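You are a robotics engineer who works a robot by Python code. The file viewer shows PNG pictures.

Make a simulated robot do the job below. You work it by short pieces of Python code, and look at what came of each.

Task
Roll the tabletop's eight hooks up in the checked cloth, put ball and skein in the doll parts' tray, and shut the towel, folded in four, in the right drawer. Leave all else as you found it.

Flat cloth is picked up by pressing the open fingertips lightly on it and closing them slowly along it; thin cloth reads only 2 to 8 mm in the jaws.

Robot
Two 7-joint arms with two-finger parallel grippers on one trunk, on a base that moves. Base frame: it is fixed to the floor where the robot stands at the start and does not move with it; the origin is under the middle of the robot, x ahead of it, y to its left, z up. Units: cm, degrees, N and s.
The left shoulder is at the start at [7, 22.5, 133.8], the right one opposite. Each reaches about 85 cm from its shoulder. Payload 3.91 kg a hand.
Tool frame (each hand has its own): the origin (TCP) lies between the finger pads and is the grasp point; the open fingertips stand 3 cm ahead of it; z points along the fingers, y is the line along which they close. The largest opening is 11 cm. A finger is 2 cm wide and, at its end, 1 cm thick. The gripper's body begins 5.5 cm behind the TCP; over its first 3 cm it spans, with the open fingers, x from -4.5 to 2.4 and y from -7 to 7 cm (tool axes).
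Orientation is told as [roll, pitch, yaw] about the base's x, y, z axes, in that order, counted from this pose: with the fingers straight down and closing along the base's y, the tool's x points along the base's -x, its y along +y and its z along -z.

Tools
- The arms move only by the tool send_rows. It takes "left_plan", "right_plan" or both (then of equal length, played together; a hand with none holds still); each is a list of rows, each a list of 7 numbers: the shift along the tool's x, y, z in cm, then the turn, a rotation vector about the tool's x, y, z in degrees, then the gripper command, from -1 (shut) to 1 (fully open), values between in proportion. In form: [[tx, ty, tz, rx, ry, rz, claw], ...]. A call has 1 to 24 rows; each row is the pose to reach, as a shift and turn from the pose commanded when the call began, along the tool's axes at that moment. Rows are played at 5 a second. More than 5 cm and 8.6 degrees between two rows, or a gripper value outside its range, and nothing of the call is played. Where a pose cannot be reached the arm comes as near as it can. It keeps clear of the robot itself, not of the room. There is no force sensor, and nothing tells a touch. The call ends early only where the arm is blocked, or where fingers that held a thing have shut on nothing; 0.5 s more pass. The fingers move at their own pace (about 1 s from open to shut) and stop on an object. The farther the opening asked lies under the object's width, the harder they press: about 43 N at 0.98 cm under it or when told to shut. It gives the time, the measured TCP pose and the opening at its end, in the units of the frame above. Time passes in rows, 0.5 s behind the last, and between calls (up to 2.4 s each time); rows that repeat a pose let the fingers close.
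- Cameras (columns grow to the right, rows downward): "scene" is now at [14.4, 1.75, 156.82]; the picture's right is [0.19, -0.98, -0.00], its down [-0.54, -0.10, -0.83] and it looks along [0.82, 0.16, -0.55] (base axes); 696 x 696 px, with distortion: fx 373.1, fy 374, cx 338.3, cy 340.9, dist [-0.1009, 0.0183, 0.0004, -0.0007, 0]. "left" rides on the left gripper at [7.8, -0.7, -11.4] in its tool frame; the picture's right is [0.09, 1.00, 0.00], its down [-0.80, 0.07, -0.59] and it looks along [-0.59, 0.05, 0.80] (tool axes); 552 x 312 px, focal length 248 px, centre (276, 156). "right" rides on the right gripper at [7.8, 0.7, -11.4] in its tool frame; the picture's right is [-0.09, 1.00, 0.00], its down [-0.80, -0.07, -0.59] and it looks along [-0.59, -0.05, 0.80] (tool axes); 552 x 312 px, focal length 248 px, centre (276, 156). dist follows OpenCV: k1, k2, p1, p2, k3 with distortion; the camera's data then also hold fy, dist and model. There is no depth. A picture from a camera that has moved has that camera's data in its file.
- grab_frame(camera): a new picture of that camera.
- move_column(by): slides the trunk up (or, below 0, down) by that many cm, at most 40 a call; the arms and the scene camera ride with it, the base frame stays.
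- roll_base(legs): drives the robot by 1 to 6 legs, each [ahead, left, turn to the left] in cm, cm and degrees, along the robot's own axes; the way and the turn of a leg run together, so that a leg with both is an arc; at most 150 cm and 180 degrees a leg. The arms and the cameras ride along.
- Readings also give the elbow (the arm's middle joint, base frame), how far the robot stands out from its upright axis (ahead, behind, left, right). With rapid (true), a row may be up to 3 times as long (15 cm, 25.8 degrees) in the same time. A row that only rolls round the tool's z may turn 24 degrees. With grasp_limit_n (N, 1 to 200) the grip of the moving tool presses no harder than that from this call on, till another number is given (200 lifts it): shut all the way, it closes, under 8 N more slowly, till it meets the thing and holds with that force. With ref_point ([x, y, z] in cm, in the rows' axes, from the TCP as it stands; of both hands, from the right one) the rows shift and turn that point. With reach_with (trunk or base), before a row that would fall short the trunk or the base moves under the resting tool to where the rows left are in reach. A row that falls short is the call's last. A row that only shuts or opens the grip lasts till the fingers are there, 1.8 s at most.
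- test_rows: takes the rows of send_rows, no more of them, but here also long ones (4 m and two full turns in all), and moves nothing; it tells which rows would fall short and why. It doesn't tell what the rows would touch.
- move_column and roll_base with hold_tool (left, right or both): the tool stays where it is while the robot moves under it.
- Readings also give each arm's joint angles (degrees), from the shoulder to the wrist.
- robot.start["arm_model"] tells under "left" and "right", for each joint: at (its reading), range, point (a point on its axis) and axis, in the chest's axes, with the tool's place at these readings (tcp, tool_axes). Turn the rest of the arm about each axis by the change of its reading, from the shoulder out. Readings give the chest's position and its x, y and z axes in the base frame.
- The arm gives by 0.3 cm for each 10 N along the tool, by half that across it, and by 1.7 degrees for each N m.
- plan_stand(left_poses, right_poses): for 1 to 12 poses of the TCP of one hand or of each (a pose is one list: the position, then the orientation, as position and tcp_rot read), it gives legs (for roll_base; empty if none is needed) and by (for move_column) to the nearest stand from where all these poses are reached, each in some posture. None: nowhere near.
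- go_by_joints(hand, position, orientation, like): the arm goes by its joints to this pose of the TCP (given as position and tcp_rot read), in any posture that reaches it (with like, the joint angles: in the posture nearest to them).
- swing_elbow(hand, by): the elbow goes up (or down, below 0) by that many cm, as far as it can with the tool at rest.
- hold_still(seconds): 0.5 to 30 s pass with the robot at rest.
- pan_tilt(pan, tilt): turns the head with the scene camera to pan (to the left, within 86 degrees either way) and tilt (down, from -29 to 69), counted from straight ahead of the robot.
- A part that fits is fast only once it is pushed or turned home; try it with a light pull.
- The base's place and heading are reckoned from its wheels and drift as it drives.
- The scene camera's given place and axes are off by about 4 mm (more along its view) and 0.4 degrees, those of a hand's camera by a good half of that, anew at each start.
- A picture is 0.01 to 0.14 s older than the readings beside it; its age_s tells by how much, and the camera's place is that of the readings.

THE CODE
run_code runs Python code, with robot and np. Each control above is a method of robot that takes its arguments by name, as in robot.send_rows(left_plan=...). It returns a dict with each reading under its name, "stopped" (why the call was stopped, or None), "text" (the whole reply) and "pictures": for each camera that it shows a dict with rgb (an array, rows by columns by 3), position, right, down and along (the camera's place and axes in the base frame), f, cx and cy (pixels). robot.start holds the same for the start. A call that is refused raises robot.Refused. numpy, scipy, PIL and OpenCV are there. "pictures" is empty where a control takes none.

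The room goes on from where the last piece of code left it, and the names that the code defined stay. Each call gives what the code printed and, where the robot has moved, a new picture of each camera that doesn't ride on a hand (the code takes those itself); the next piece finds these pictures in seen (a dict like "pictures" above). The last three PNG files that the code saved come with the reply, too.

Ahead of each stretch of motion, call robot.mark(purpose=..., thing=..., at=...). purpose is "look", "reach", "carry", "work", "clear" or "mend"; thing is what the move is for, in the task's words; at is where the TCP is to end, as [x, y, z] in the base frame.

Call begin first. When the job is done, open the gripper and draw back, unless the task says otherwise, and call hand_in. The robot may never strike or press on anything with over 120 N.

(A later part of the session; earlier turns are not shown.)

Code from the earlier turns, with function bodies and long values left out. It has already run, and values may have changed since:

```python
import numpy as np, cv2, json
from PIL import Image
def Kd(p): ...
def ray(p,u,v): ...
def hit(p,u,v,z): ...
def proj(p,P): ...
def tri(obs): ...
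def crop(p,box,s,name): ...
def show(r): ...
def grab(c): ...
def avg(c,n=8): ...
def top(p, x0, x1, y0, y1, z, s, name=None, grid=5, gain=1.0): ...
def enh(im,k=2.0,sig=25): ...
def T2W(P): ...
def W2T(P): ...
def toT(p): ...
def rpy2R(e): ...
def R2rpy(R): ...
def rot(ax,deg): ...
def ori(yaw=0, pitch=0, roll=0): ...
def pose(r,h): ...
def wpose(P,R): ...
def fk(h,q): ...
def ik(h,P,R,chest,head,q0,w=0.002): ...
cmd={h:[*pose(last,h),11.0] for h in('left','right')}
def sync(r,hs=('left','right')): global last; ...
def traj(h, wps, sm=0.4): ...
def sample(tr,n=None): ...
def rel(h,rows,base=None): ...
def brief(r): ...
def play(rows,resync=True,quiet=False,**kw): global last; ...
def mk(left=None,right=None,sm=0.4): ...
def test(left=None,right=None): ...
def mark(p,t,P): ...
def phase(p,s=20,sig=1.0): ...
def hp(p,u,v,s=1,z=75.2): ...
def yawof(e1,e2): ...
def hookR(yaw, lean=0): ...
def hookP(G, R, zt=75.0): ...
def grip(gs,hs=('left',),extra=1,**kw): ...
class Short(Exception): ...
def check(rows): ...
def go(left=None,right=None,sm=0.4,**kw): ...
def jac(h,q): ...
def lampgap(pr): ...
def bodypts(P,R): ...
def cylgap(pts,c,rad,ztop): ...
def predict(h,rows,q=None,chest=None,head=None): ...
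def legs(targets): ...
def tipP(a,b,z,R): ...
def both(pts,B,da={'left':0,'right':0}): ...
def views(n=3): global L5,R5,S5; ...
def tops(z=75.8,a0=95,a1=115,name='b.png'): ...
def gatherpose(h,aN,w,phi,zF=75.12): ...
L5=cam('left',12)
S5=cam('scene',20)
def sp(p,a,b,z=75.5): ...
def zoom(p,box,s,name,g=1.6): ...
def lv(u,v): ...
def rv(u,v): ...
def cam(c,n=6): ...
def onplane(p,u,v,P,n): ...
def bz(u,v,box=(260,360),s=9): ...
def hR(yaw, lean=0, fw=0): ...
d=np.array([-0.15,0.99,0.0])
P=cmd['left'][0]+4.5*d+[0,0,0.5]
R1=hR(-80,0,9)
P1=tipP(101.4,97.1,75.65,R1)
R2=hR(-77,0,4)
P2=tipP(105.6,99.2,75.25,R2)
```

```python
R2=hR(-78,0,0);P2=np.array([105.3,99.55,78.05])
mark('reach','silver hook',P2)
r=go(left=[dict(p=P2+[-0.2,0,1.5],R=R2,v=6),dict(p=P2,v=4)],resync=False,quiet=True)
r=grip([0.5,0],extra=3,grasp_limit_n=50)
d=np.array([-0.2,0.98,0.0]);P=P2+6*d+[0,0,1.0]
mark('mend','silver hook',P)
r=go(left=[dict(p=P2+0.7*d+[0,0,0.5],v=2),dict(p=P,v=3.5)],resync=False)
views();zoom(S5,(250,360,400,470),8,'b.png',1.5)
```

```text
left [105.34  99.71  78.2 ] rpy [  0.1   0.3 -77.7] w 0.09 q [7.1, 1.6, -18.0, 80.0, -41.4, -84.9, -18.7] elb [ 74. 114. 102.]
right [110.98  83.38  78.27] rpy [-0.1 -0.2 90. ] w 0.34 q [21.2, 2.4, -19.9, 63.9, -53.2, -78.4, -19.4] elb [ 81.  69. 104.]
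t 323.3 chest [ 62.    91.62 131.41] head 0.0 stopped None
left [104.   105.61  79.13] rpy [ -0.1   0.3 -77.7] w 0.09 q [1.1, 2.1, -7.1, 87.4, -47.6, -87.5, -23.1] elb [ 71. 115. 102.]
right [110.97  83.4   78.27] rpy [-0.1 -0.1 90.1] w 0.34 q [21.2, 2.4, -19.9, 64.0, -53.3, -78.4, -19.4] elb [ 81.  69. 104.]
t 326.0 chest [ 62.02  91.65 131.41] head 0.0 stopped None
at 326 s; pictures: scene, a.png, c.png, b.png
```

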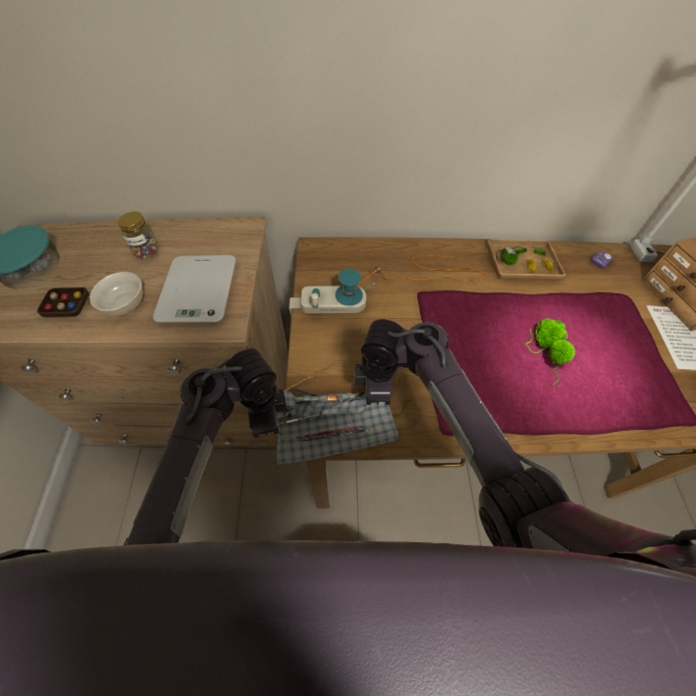

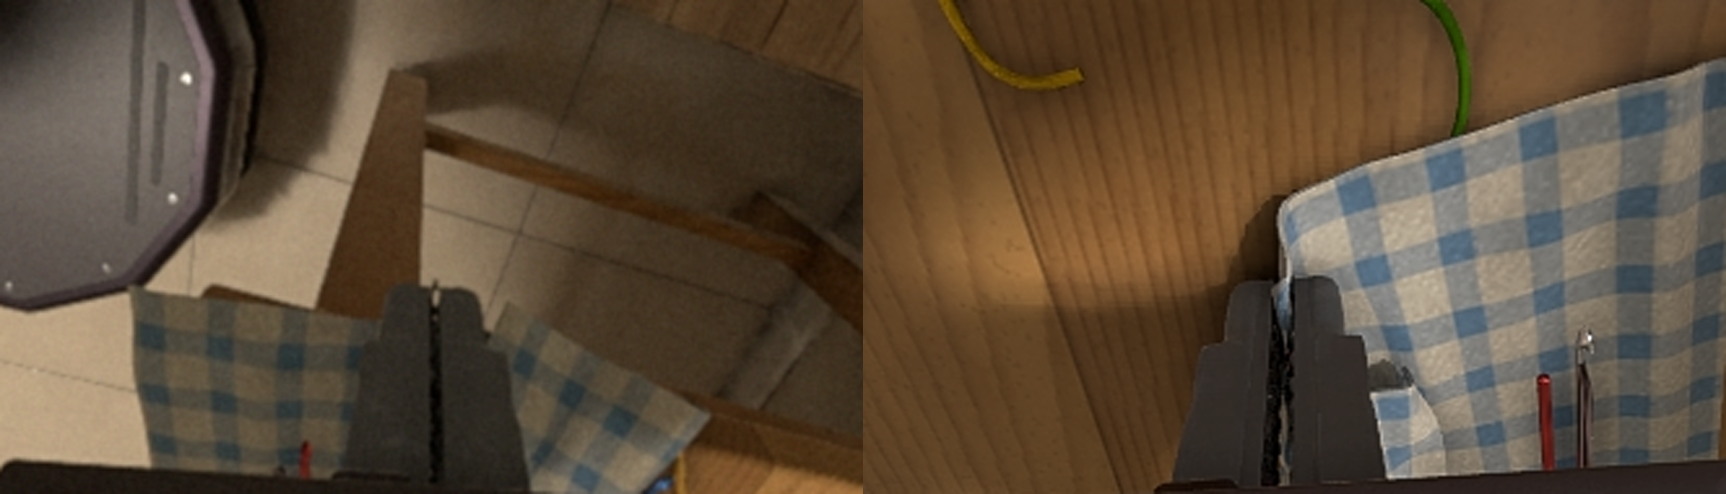

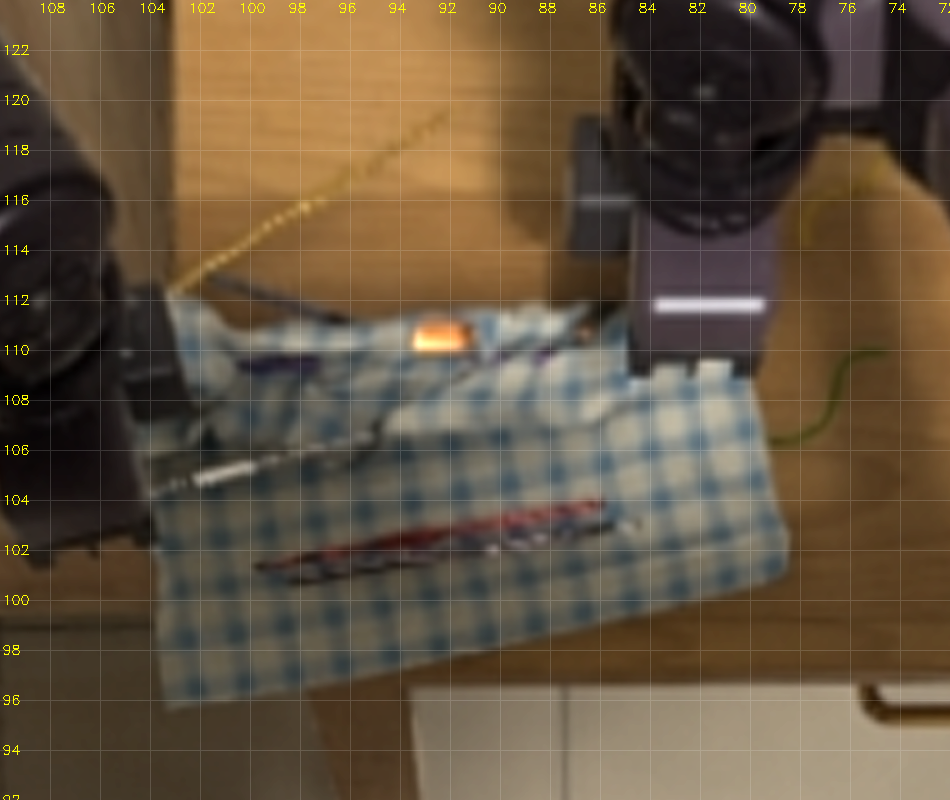

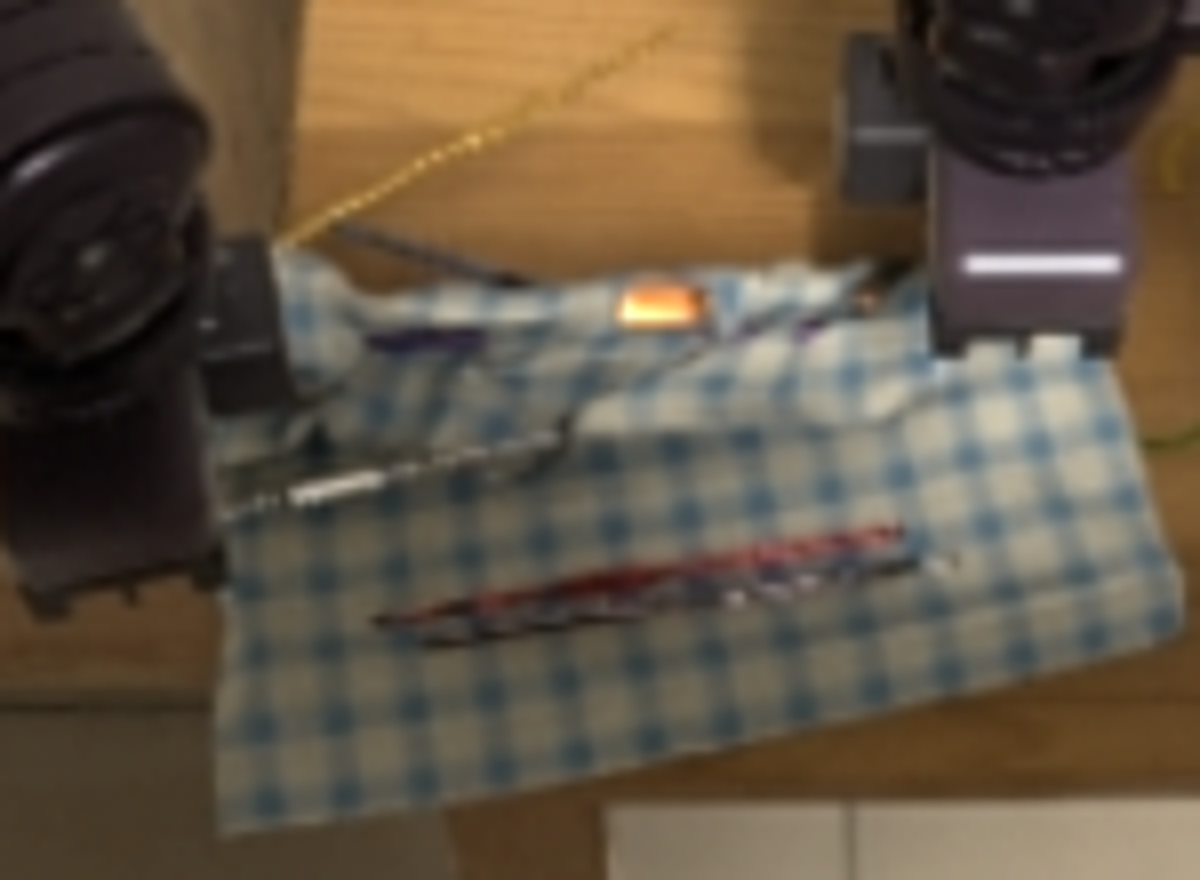

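```python
P=cmd['left'][0]+3.5*d+[-0.5,0,1.5]
mark('mend','silver hook',P)
r=go(left=[dict(p=cmd['left'][0]+2.5*d+[0,0,0.3],v=4),dict(p=P,v=4)],resync=False)
views();zoom(S5,(250,360,400,470),8,'b.png',1.5)
```

```text
left [102.86 109.03  80.63] rpy [ -0.    0.3 -77.7] w 0.09 q [-2.4, -0.5, 1.5, 93.1, -52.1, -90.9, -27.2] elb [ 69. 114. 101.]
right [110.98  83.4   78.26] rpy [-0.1 -0.1 90. ] w 0.34 q [21.2, 2.4, -19.9, 63.9, -53.2, -78.4, -19.4] elb [ 81.  69. 104.]
t 327.8 chest [ 62.01  91.66 131.41] head 0.0 stopped None
at 328 s; pictures: scene, a.png, c.png, b.png
```

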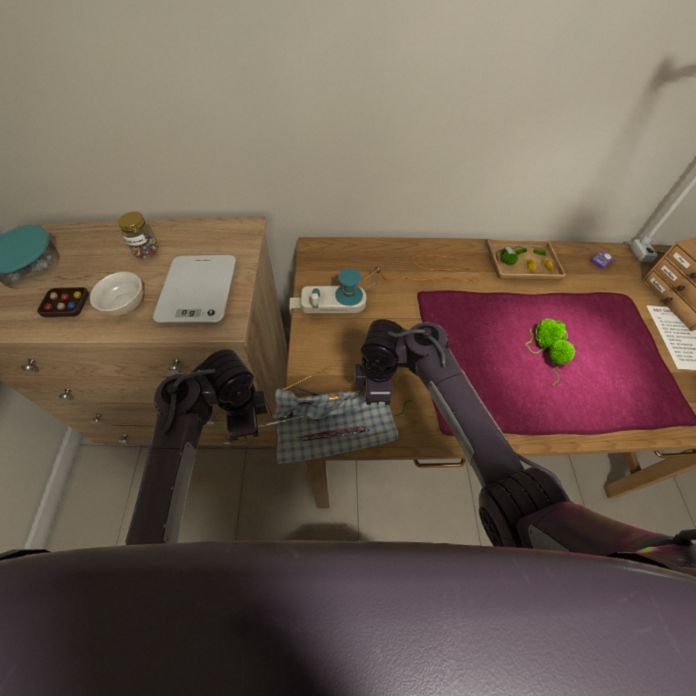

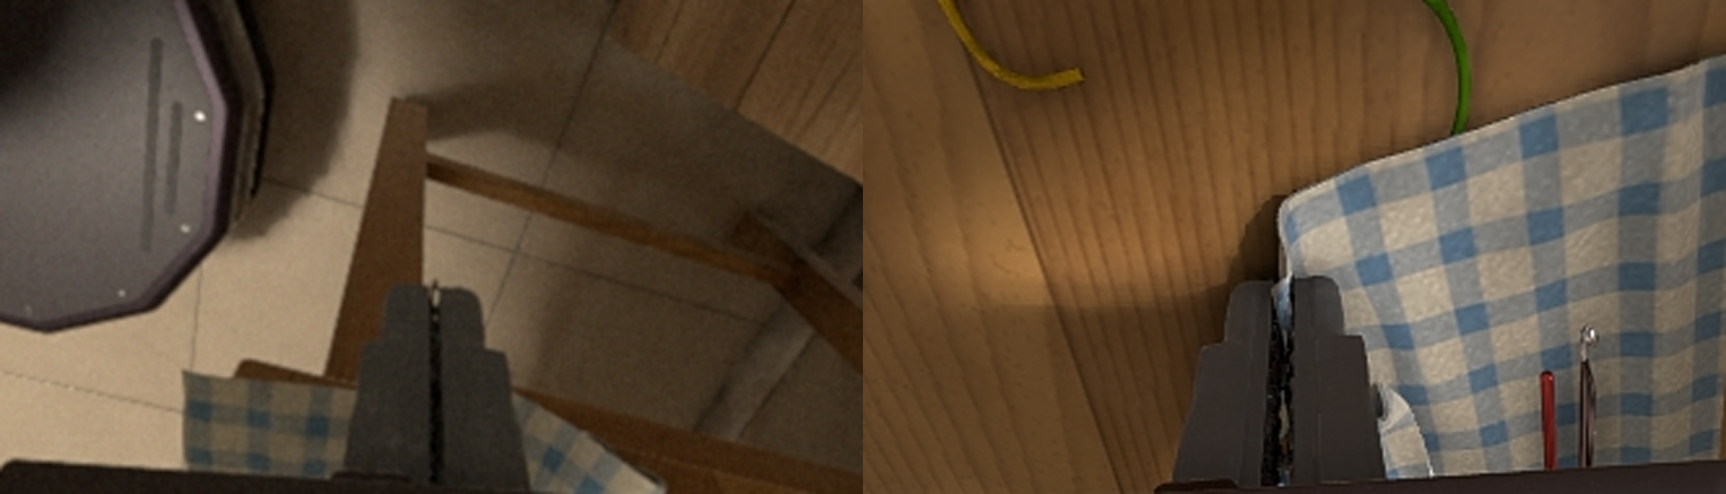

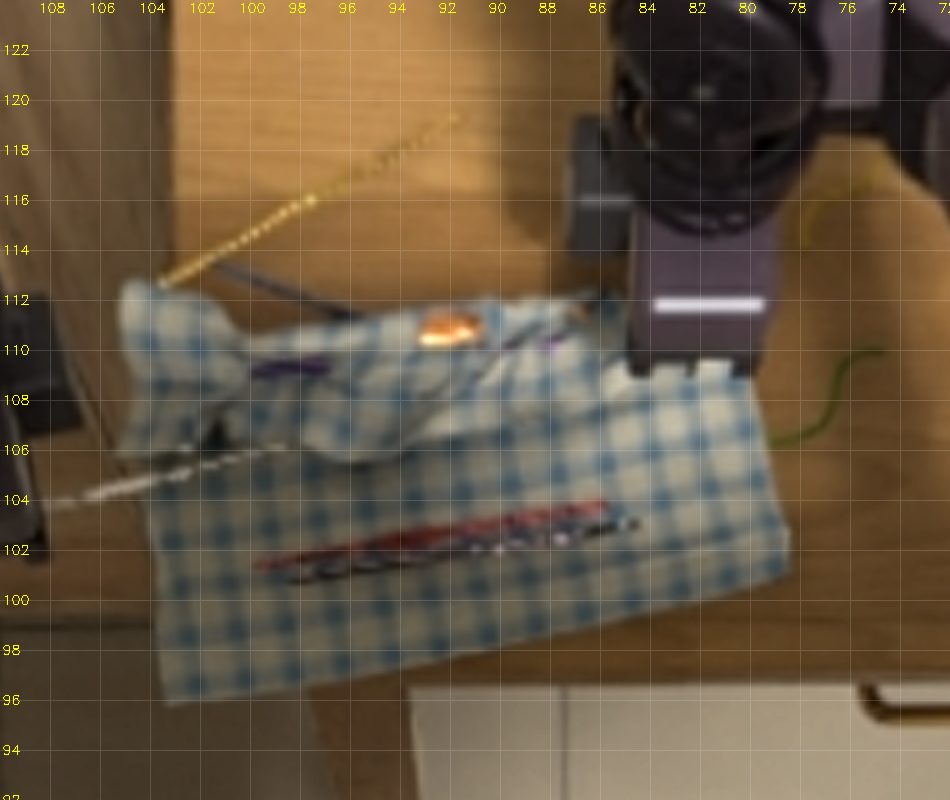

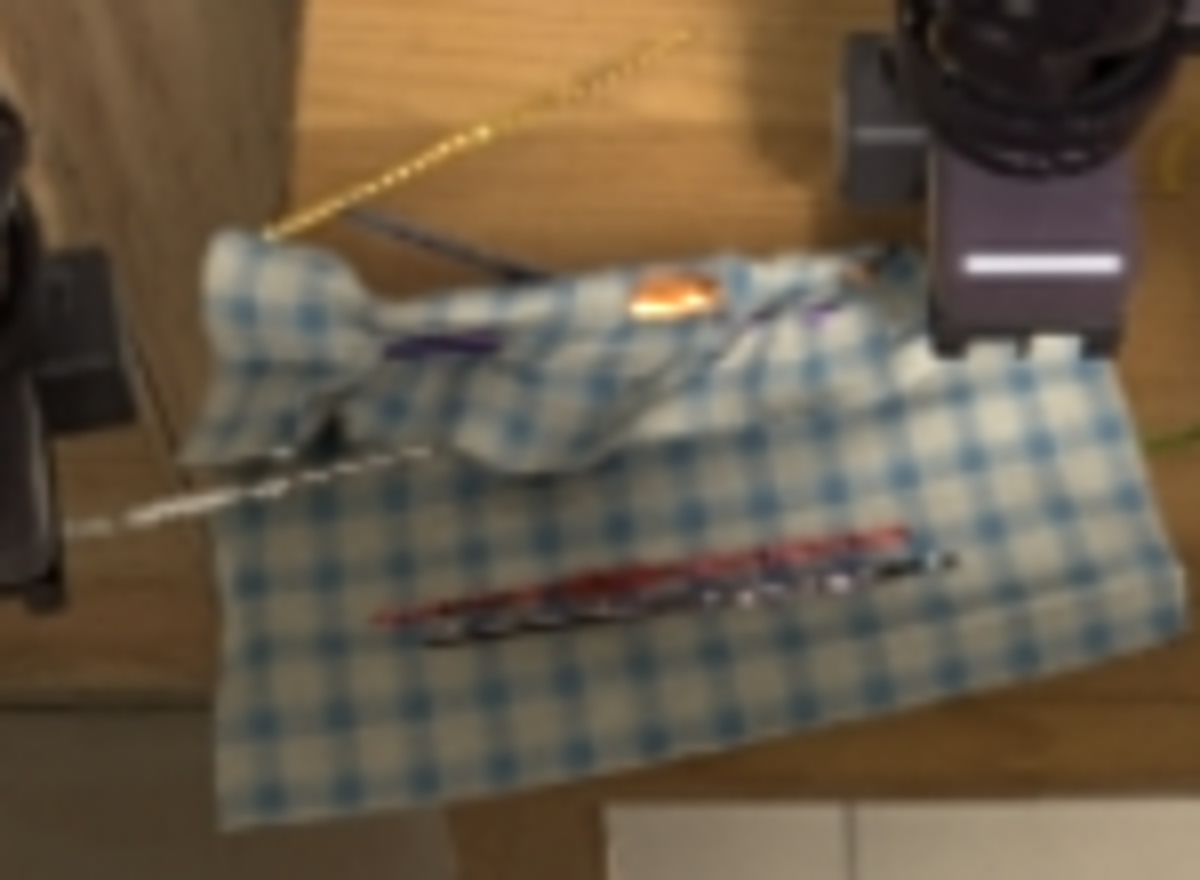

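```python
R1=hR(-79.5,0,8);P1=tipP(103.05,96.6,75.65,R1)
mark('carry','silver hook',P1)
r=go(left=[dict(p=P1+[0,2,2.5],R=R1,v=14),dict(p=P1+[0,0,1.2],v=8),dict(p=P1,v=5)],resync=False,quiet=True)
R2=hR(-61,0,0);P2=np.array([115.8,98.4,78.0])
mark('reach','gold hook',P2+[0,0,3.5])
r=grip([1.0,1.2],extra=1,quiet=True)
r=go(left=[dict(p=P1+[0.3,0.3,4],v=10),dict(p=P2+[0,0,3.5],R=R2,v=14,g=1.5)],resync=False)
views();Image.fromarray(top(L5,104,124,88,108,75.2,45,grid=1,gain=1.5)).save('b.png')
```

```text
left [115.81  98.65  81.48] rpy [ -0.2   0.6 -61.1] w 1.58 q [25.4, -4.4, -15.1, 60.5, -31.5, -85.8, -14.2] elb [ 83. 111. 105.]
right [110.99  83.37  78.26] rpy [-0.1 -0.1 90. ] w 0.34 q [21.1, 2.4, -19.8, 64.2, -53.3, -78.5, -19.3] elb [ 81.  69. 104.]
t 334.4 chest [ 62.12  91.61 131.41] head 0.0 stopped None
at 334 s; pictures: scene, a.png, c.png, b.png
```

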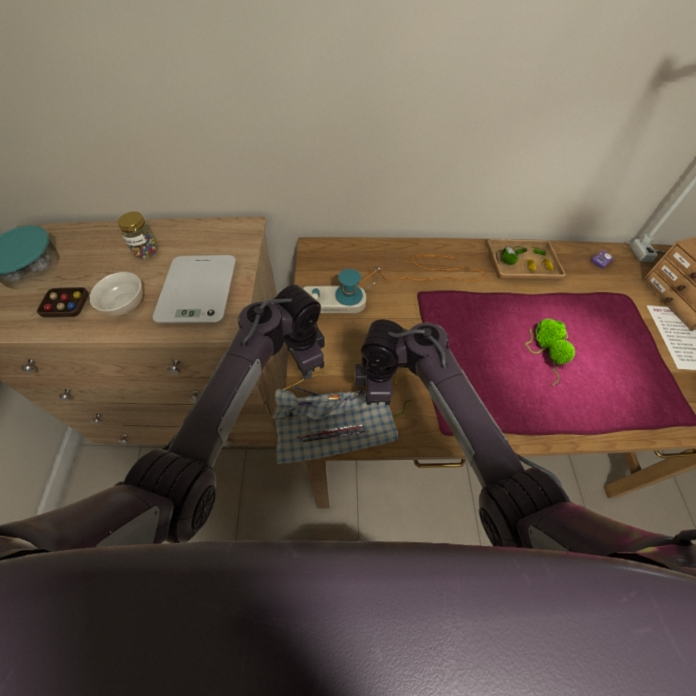

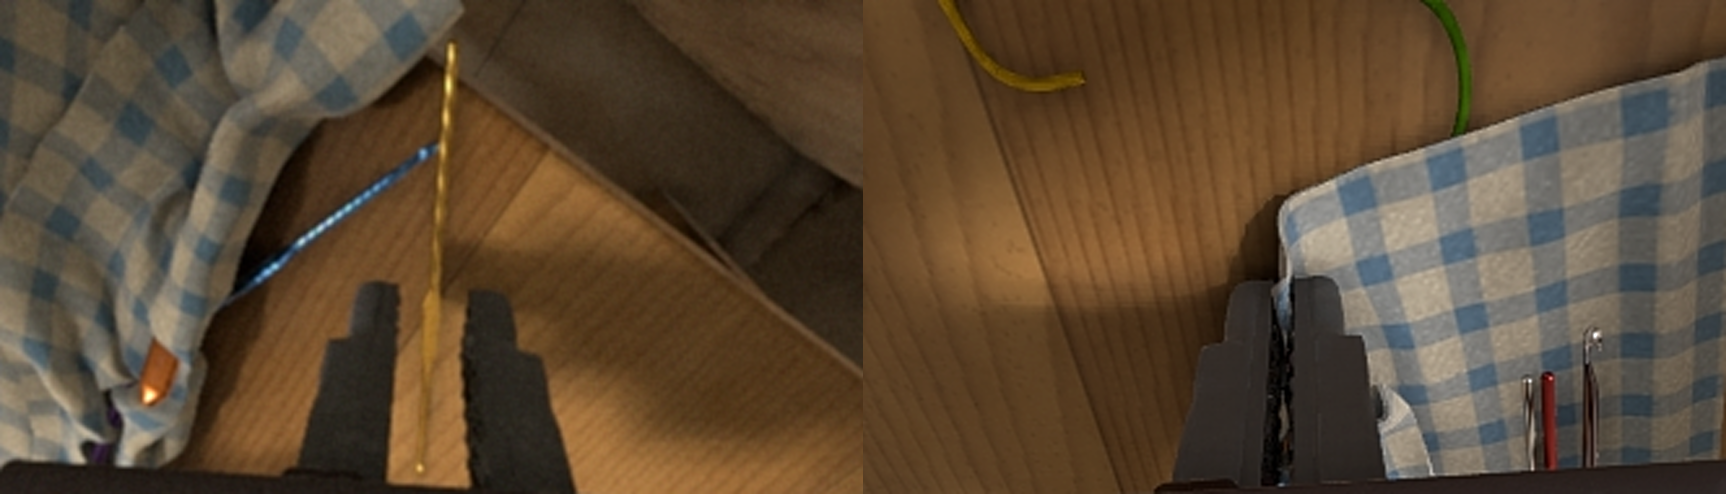

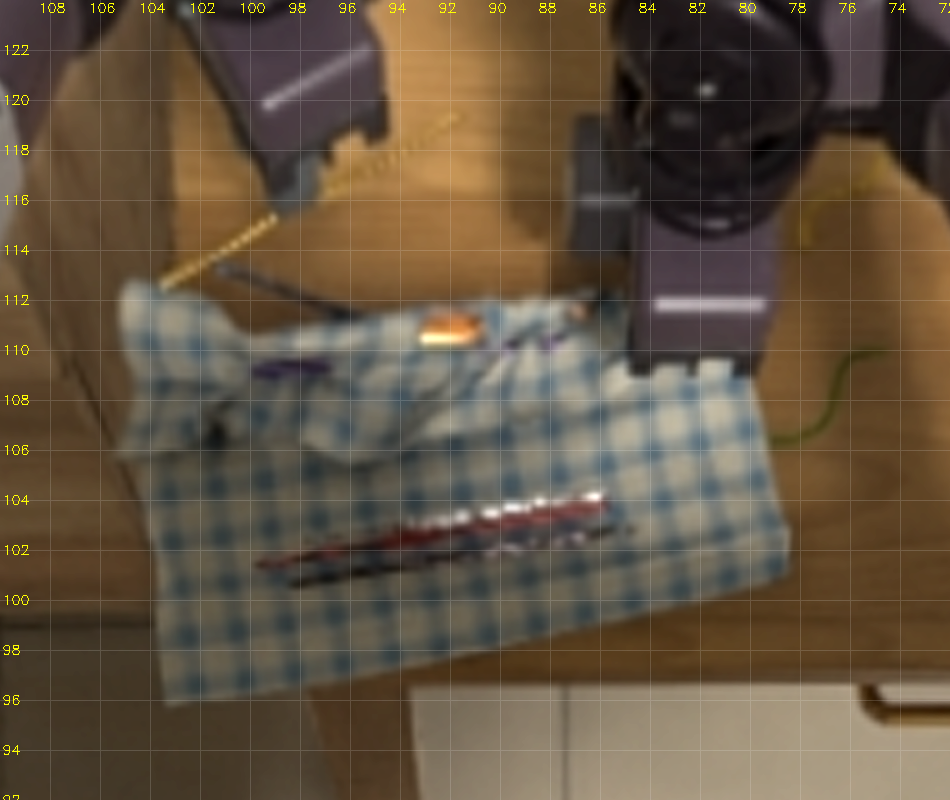

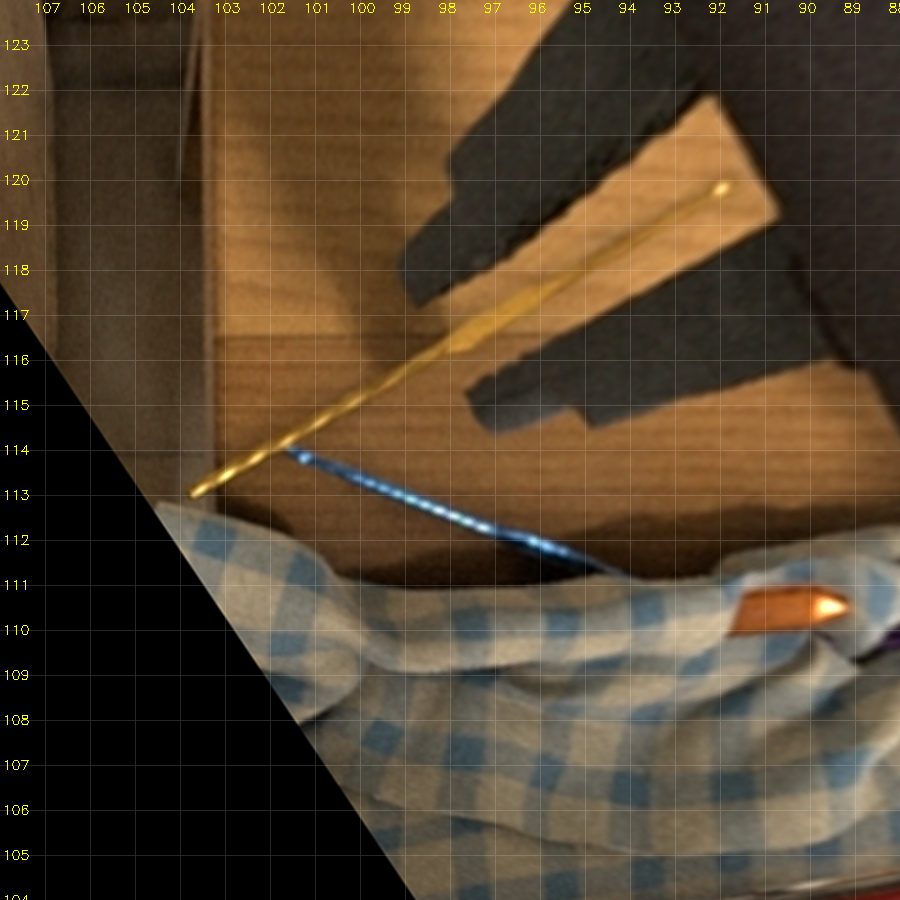

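```python
R2=hookR(-60.5,17);P2=hookP((115.8,98.75),R2,75.0)
R1=hR(-79.5,17,6);P1=tipP(104.4,92.6,75.85,R1)
w1=[dict(p=P2+[0,0,1.3],R=R2,v=6,g=1.3),dict(p=P2,v=4)]
w2=[dict(p=P2+[0,0,4.2],v=10),dict(p=P1+[1,0.3,3.6],R=R1,v=14),dict(p=P1+[0,0,1.2],v=8),dict(p=P1,v=5)]
check(mk(w1+w2))
mark('reach','gold hook',P2)
r=go(left=w1,resync=False,quiet=True)
r=grip([0.6,0],extra=3,grasp_limit_n=25)
if 0.05<r['left_width']<0.7:
    mark('carry','gold hook',P1)
    r=go(left=w2,resync=False)
    if r['left_width']>0.05:
        R3=hookR(-110.8,0);P3=np.array([113.5,100.1,78.0])
        mark('reach','blue hook',P3+[0,0,3.5])
        r=grip([1.0,1.2],extra=1,quiet=True)
        r=go(left=[dict(p=P1+[0.3,1,4],v=10),dict(p=P3+[0,0,3.5],R=R3,v=14,g=1.4)],resync=False)
views();Image.fromarray(top(L5,100,120,88,108,75.2,45,grid=1,gain=1.5)).save('b.png')
```

```text
left [115.56  99.35  78.15] rpy [ -0.1 -16.8 -60.2] w 0.15 q [17.2, -2.5, -6.4, 64.4, -35.9, -67.6, -18.6] elb [ 79. 113. 103.]
right [110.98  83.38  78.26] rpy [-0.1 -0.1 90. ] w 0.34 q [21.1, 2.4, -19.9, 64.1, -53.3, -78.5, -19.3] elb [ 81.  69. 104.]
t 337.6 chest [ 62.06  91.61 131.41] head 0.0 stopped None
left [103.9   93.7   78.71] rpy [  5.8 -16.6 -81.2] w 0.15 q [0.5, 3.4, -20.9, 87.0, -40.5, -67.4, -19.0] elb [ 71. 115. 102.]
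right [110.99  83.38  78.26] rpy [-0.1 -0.1 90. ] w 0.34 q [21.2, 2.4, -19.9, 64.0, -53.2, -78.4, -19.4] elb [ 81.  69. 104.]
t 340.3 chest [ 62.02  91.62 131.41] head 0.0 stopped None
left [113.52 100.4   81.49] rpy [  -0.4    0.1 -110.5] w 1.21 q [25.6, -0.5, -14.1, 61.6, -59.7, -83.7, -38.1] elb [ 83. 113. 105.]
right [110.99  83.38  78.26] rpy [-0.1 -0.1 90. ] w 0.34 q [21.1, 2.4, -19.9, 64.2, -53.3, -78.5, -19.3] elb [ 81.  69. 104.]
t 344.1 chest [ 62.11  91.61 131.41] head 0.0 stopped None
at 344 s; pictures: scene, a.png, c.png, b.png
```

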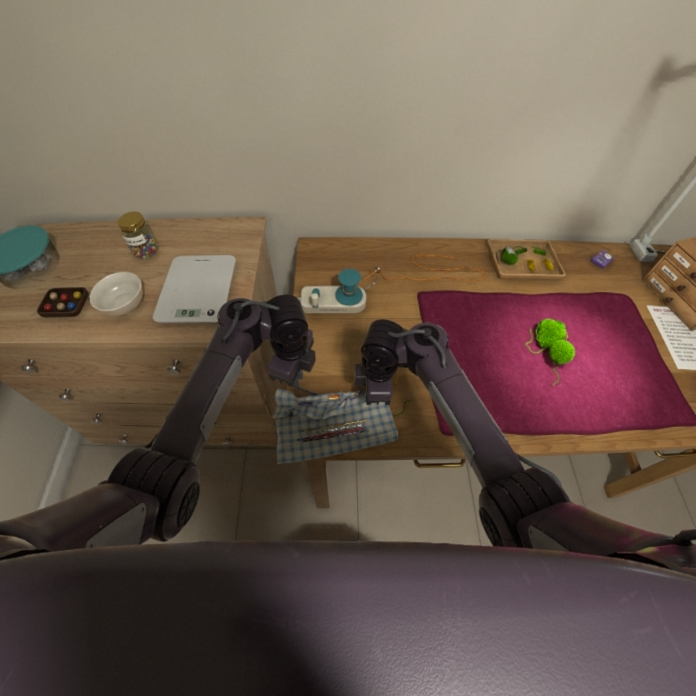

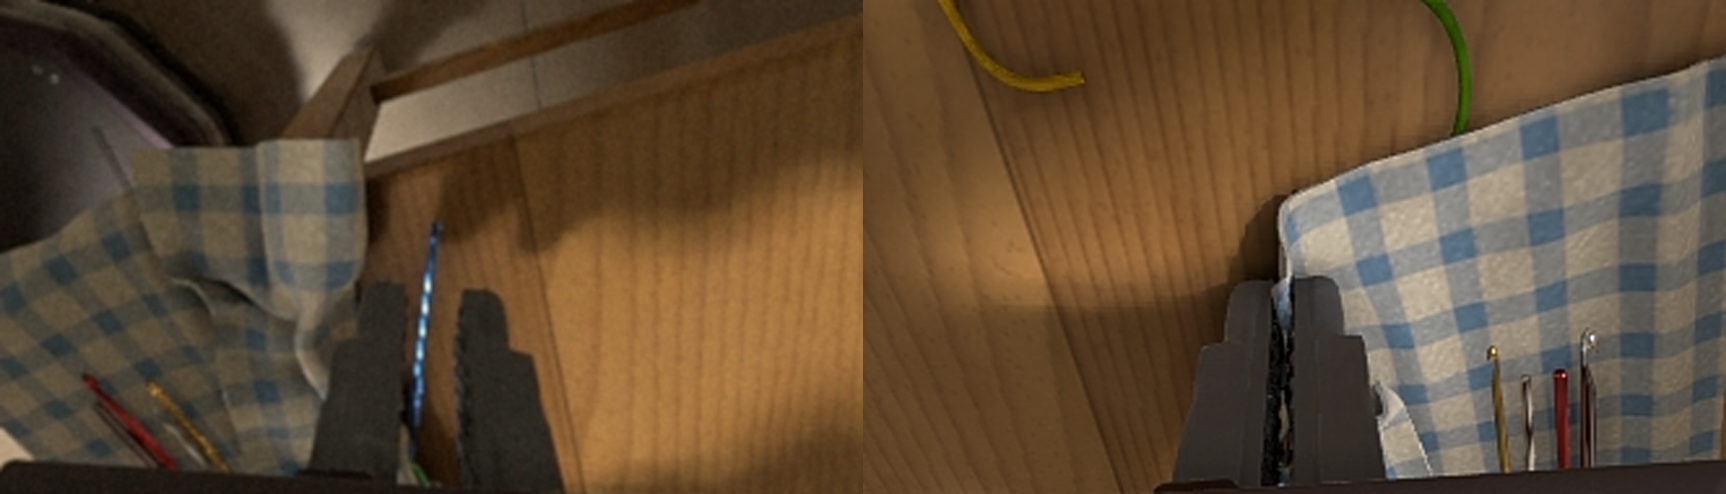

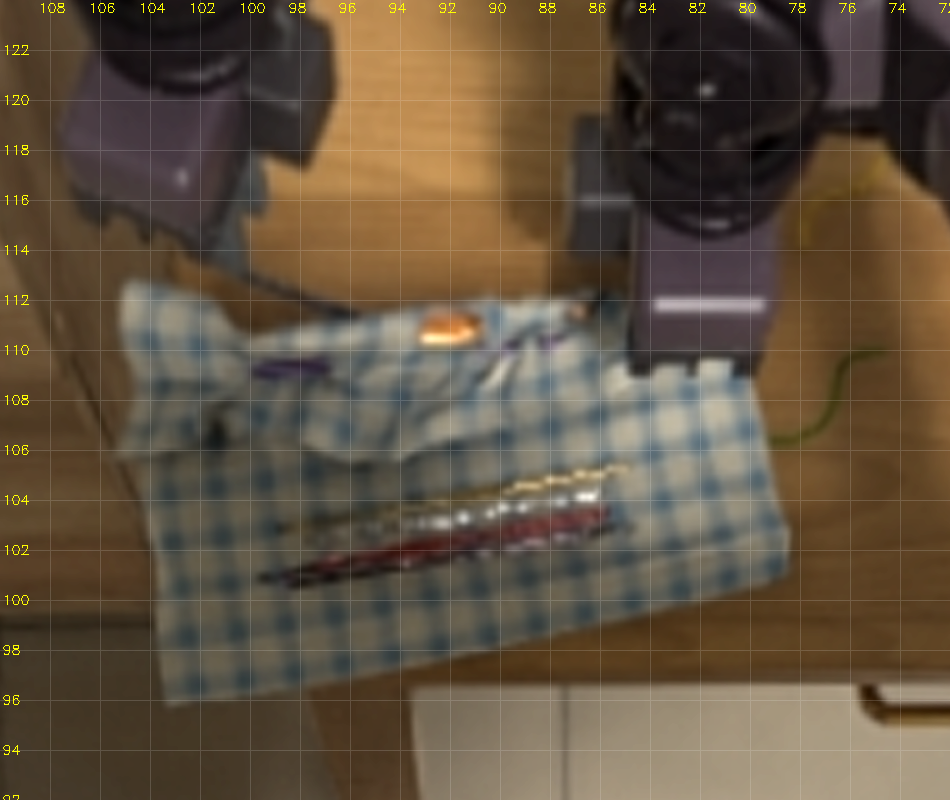

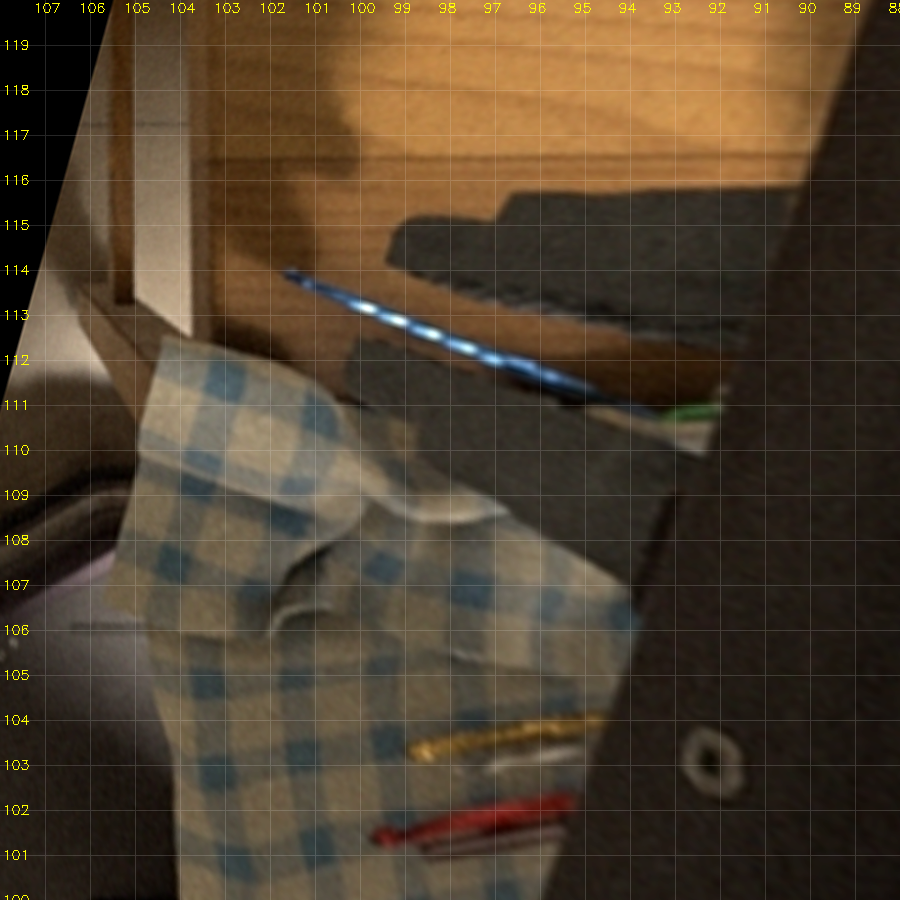

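```python
P3=np.array([113.3,99.7,78.0])
mark('reach','blue hook',P3)
r=go(left=[dict(p=P3+[0,0,1],v=6),dict(p=P3,v=4)],resync=False,quiet=True)
r=grip([0.5,0],extra=3,grasp_limit_n=50)
if 0.05<r['left_width']<0.6:
    d=np.array([0.35,0.935,0.0]);P=P3+3*d+6*np.array([.15,.99,0])+[0,0,2.2]
    mark('mend','blue hook',P)
    r=go(left=[dict(p=P3+3*d+[0,0,0.6],v=3),dict(p=P,R=hookR(-104,-5),v=3.5)],resync=False)
views();zoom(S5,(250,350,400,460),8,'b.png',1.5)
```

```text
left [113.27  99.95  77.99] rpy [  -0.3    0.  -110.4] w 0.15 q [27.0, 2.2, -22.2, 56.2, -52.3, -75.3, -40.0] elb [ 84. 115. 106.]
right [110.99  83.38  78.26] rpy [-0.1 -0.1 90. ] w 0.34 q [21.1, 2.4, -19.9, 64.2, -53.3, -78.5, -19.3] elb [ 81.  69. 104.]
t 347.2 chest [ 62.08  91.61 131.41] head 0.0 stopped None
left [115.21 108.72  80.19] rpy [  -0.1    5.  -104.1] w 0.15 q [26.5, 7.8, -15.1, 60.6, -56.9, -79.8, -37.3] elb [ 84. 118. 106.]
right [110.99  83.48  78.24] rpy [-0.1 -0.3 90. ] w 0.34 q [21.1, 2.4, -19.9, 64.2, -53.3, -78.4, -19.3] elb [ 81.  69. 104.]
t 350.7 chest [ 62.12  91.66 131.41] head 0.0 stopped None
at 351 s; pictures: scene, a.png, c.png, b.png
```

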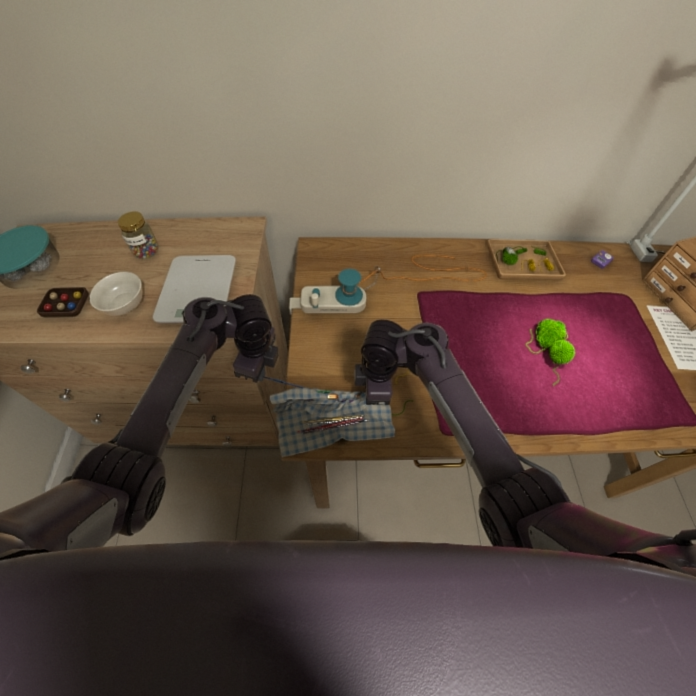

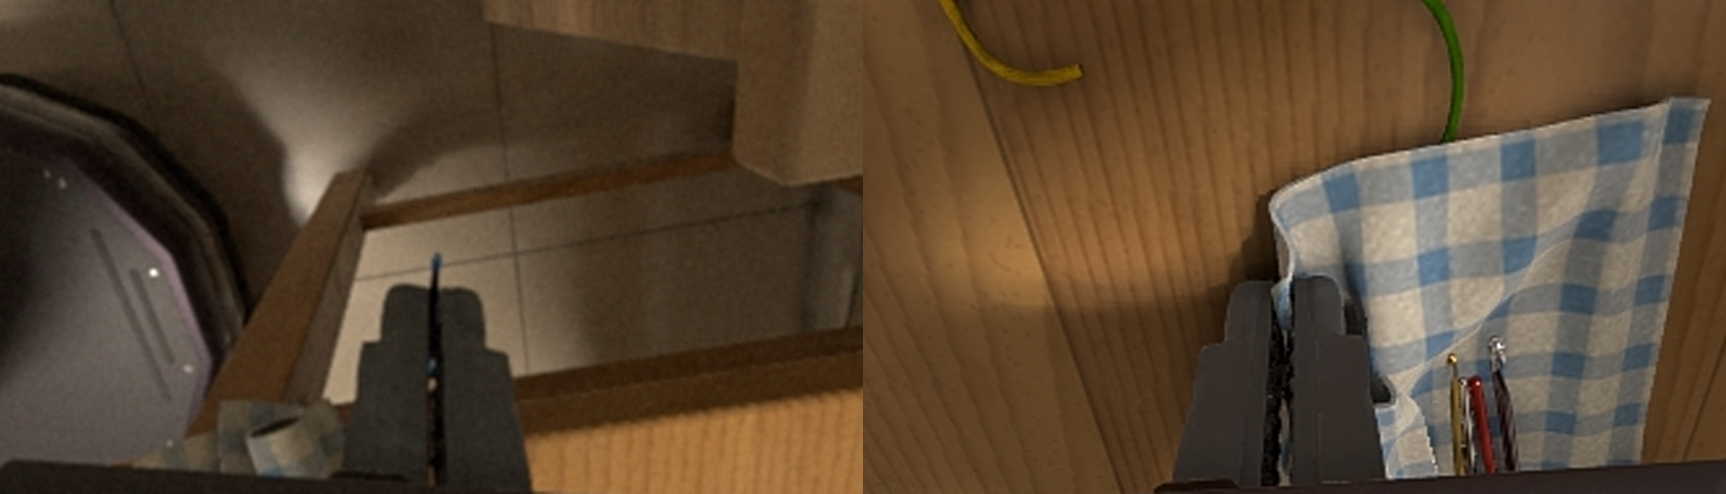

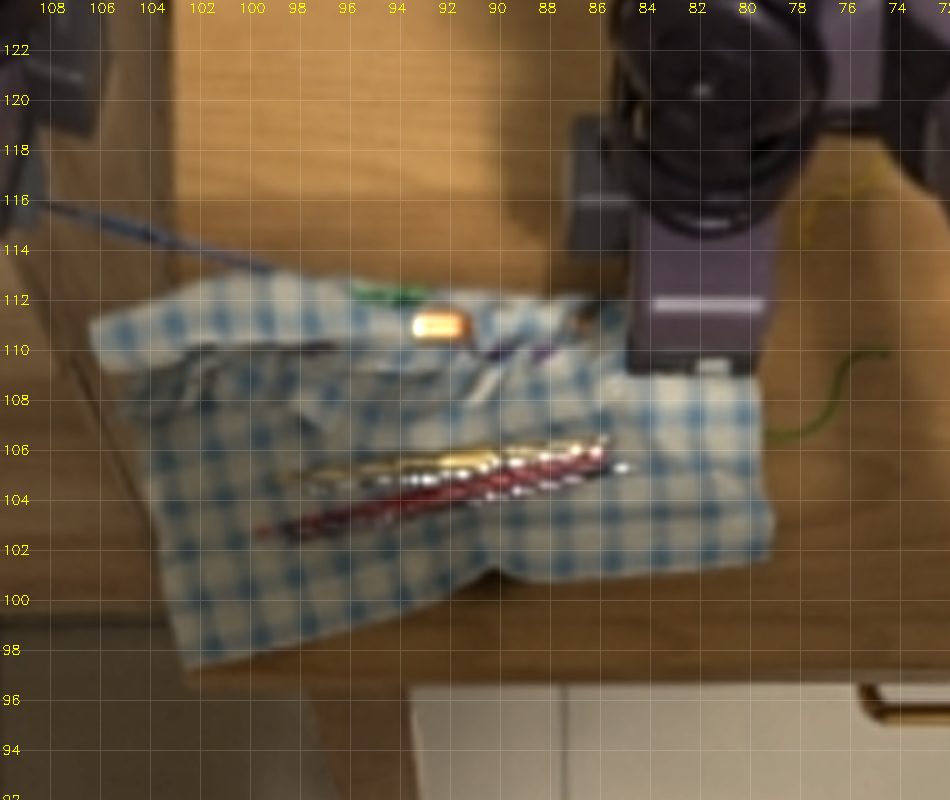

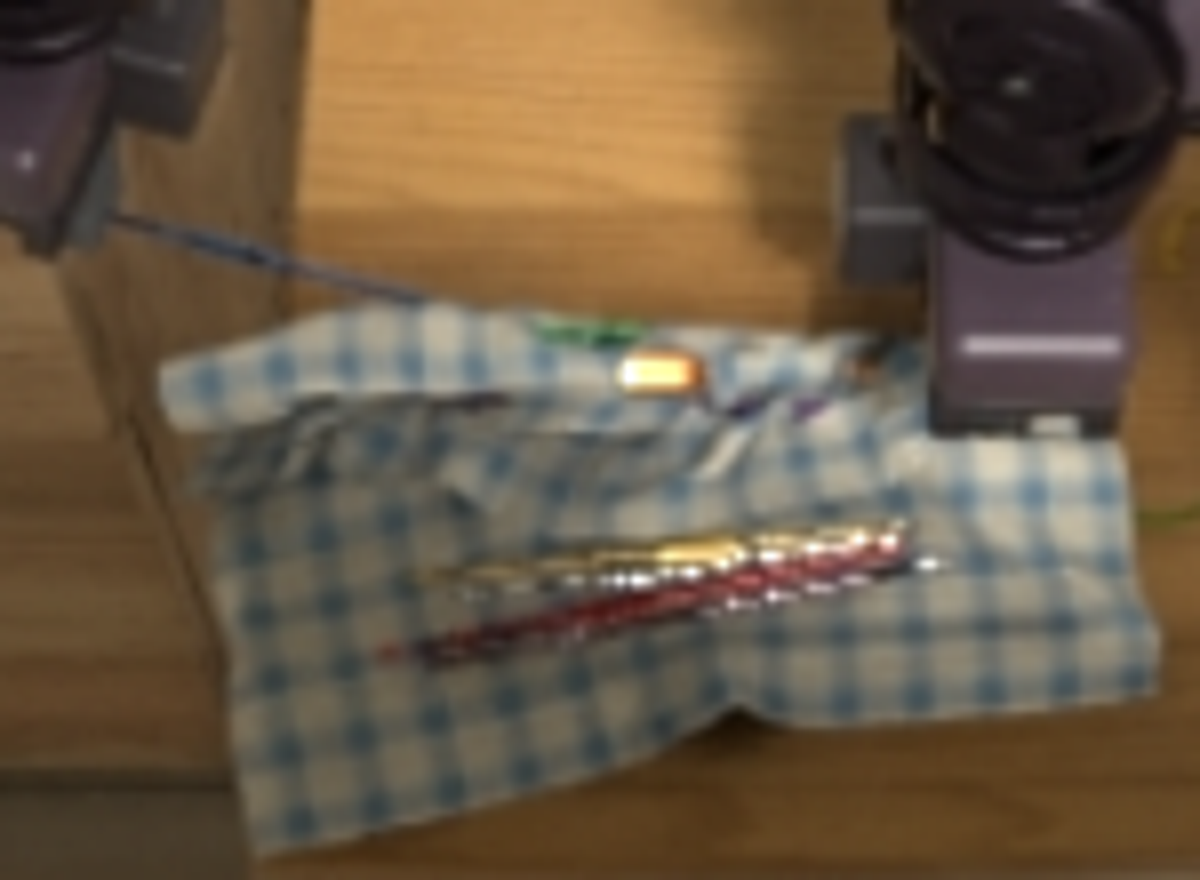

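```python
P=cmd['left'][0]+[0,4.2,0.0]
mark('mend','blue hook',P)
r=go(left=[dict(p=P,R=hookR(-101,-5),v=3)],resync=False)
views();zoom(S5,(240,350,400,460),8,'b.png',1.5)
```

```text
left [115.14 112.81  80.21] rpy [  -0.4    4.8 -101.2] w 0.15 q [25.5, 10.4, -10.5, 61.0, -59.2, -79.6, -37.1] elb [ 83. 119. 106.]
right [110.98  83.51  78.22] rpy [-0.1 -0.3 90. ] w 0.34 q [21.1, 2.4, -19.9, 64.2, -53.3, -78.3, -19.3] elb [ 81.  69. 104.]
t 352.9 chest [ 62.12  91.67 131.41] head 0.0 stopped None
at 353 s; pictures: scene, a.png, c.png, b.png
```

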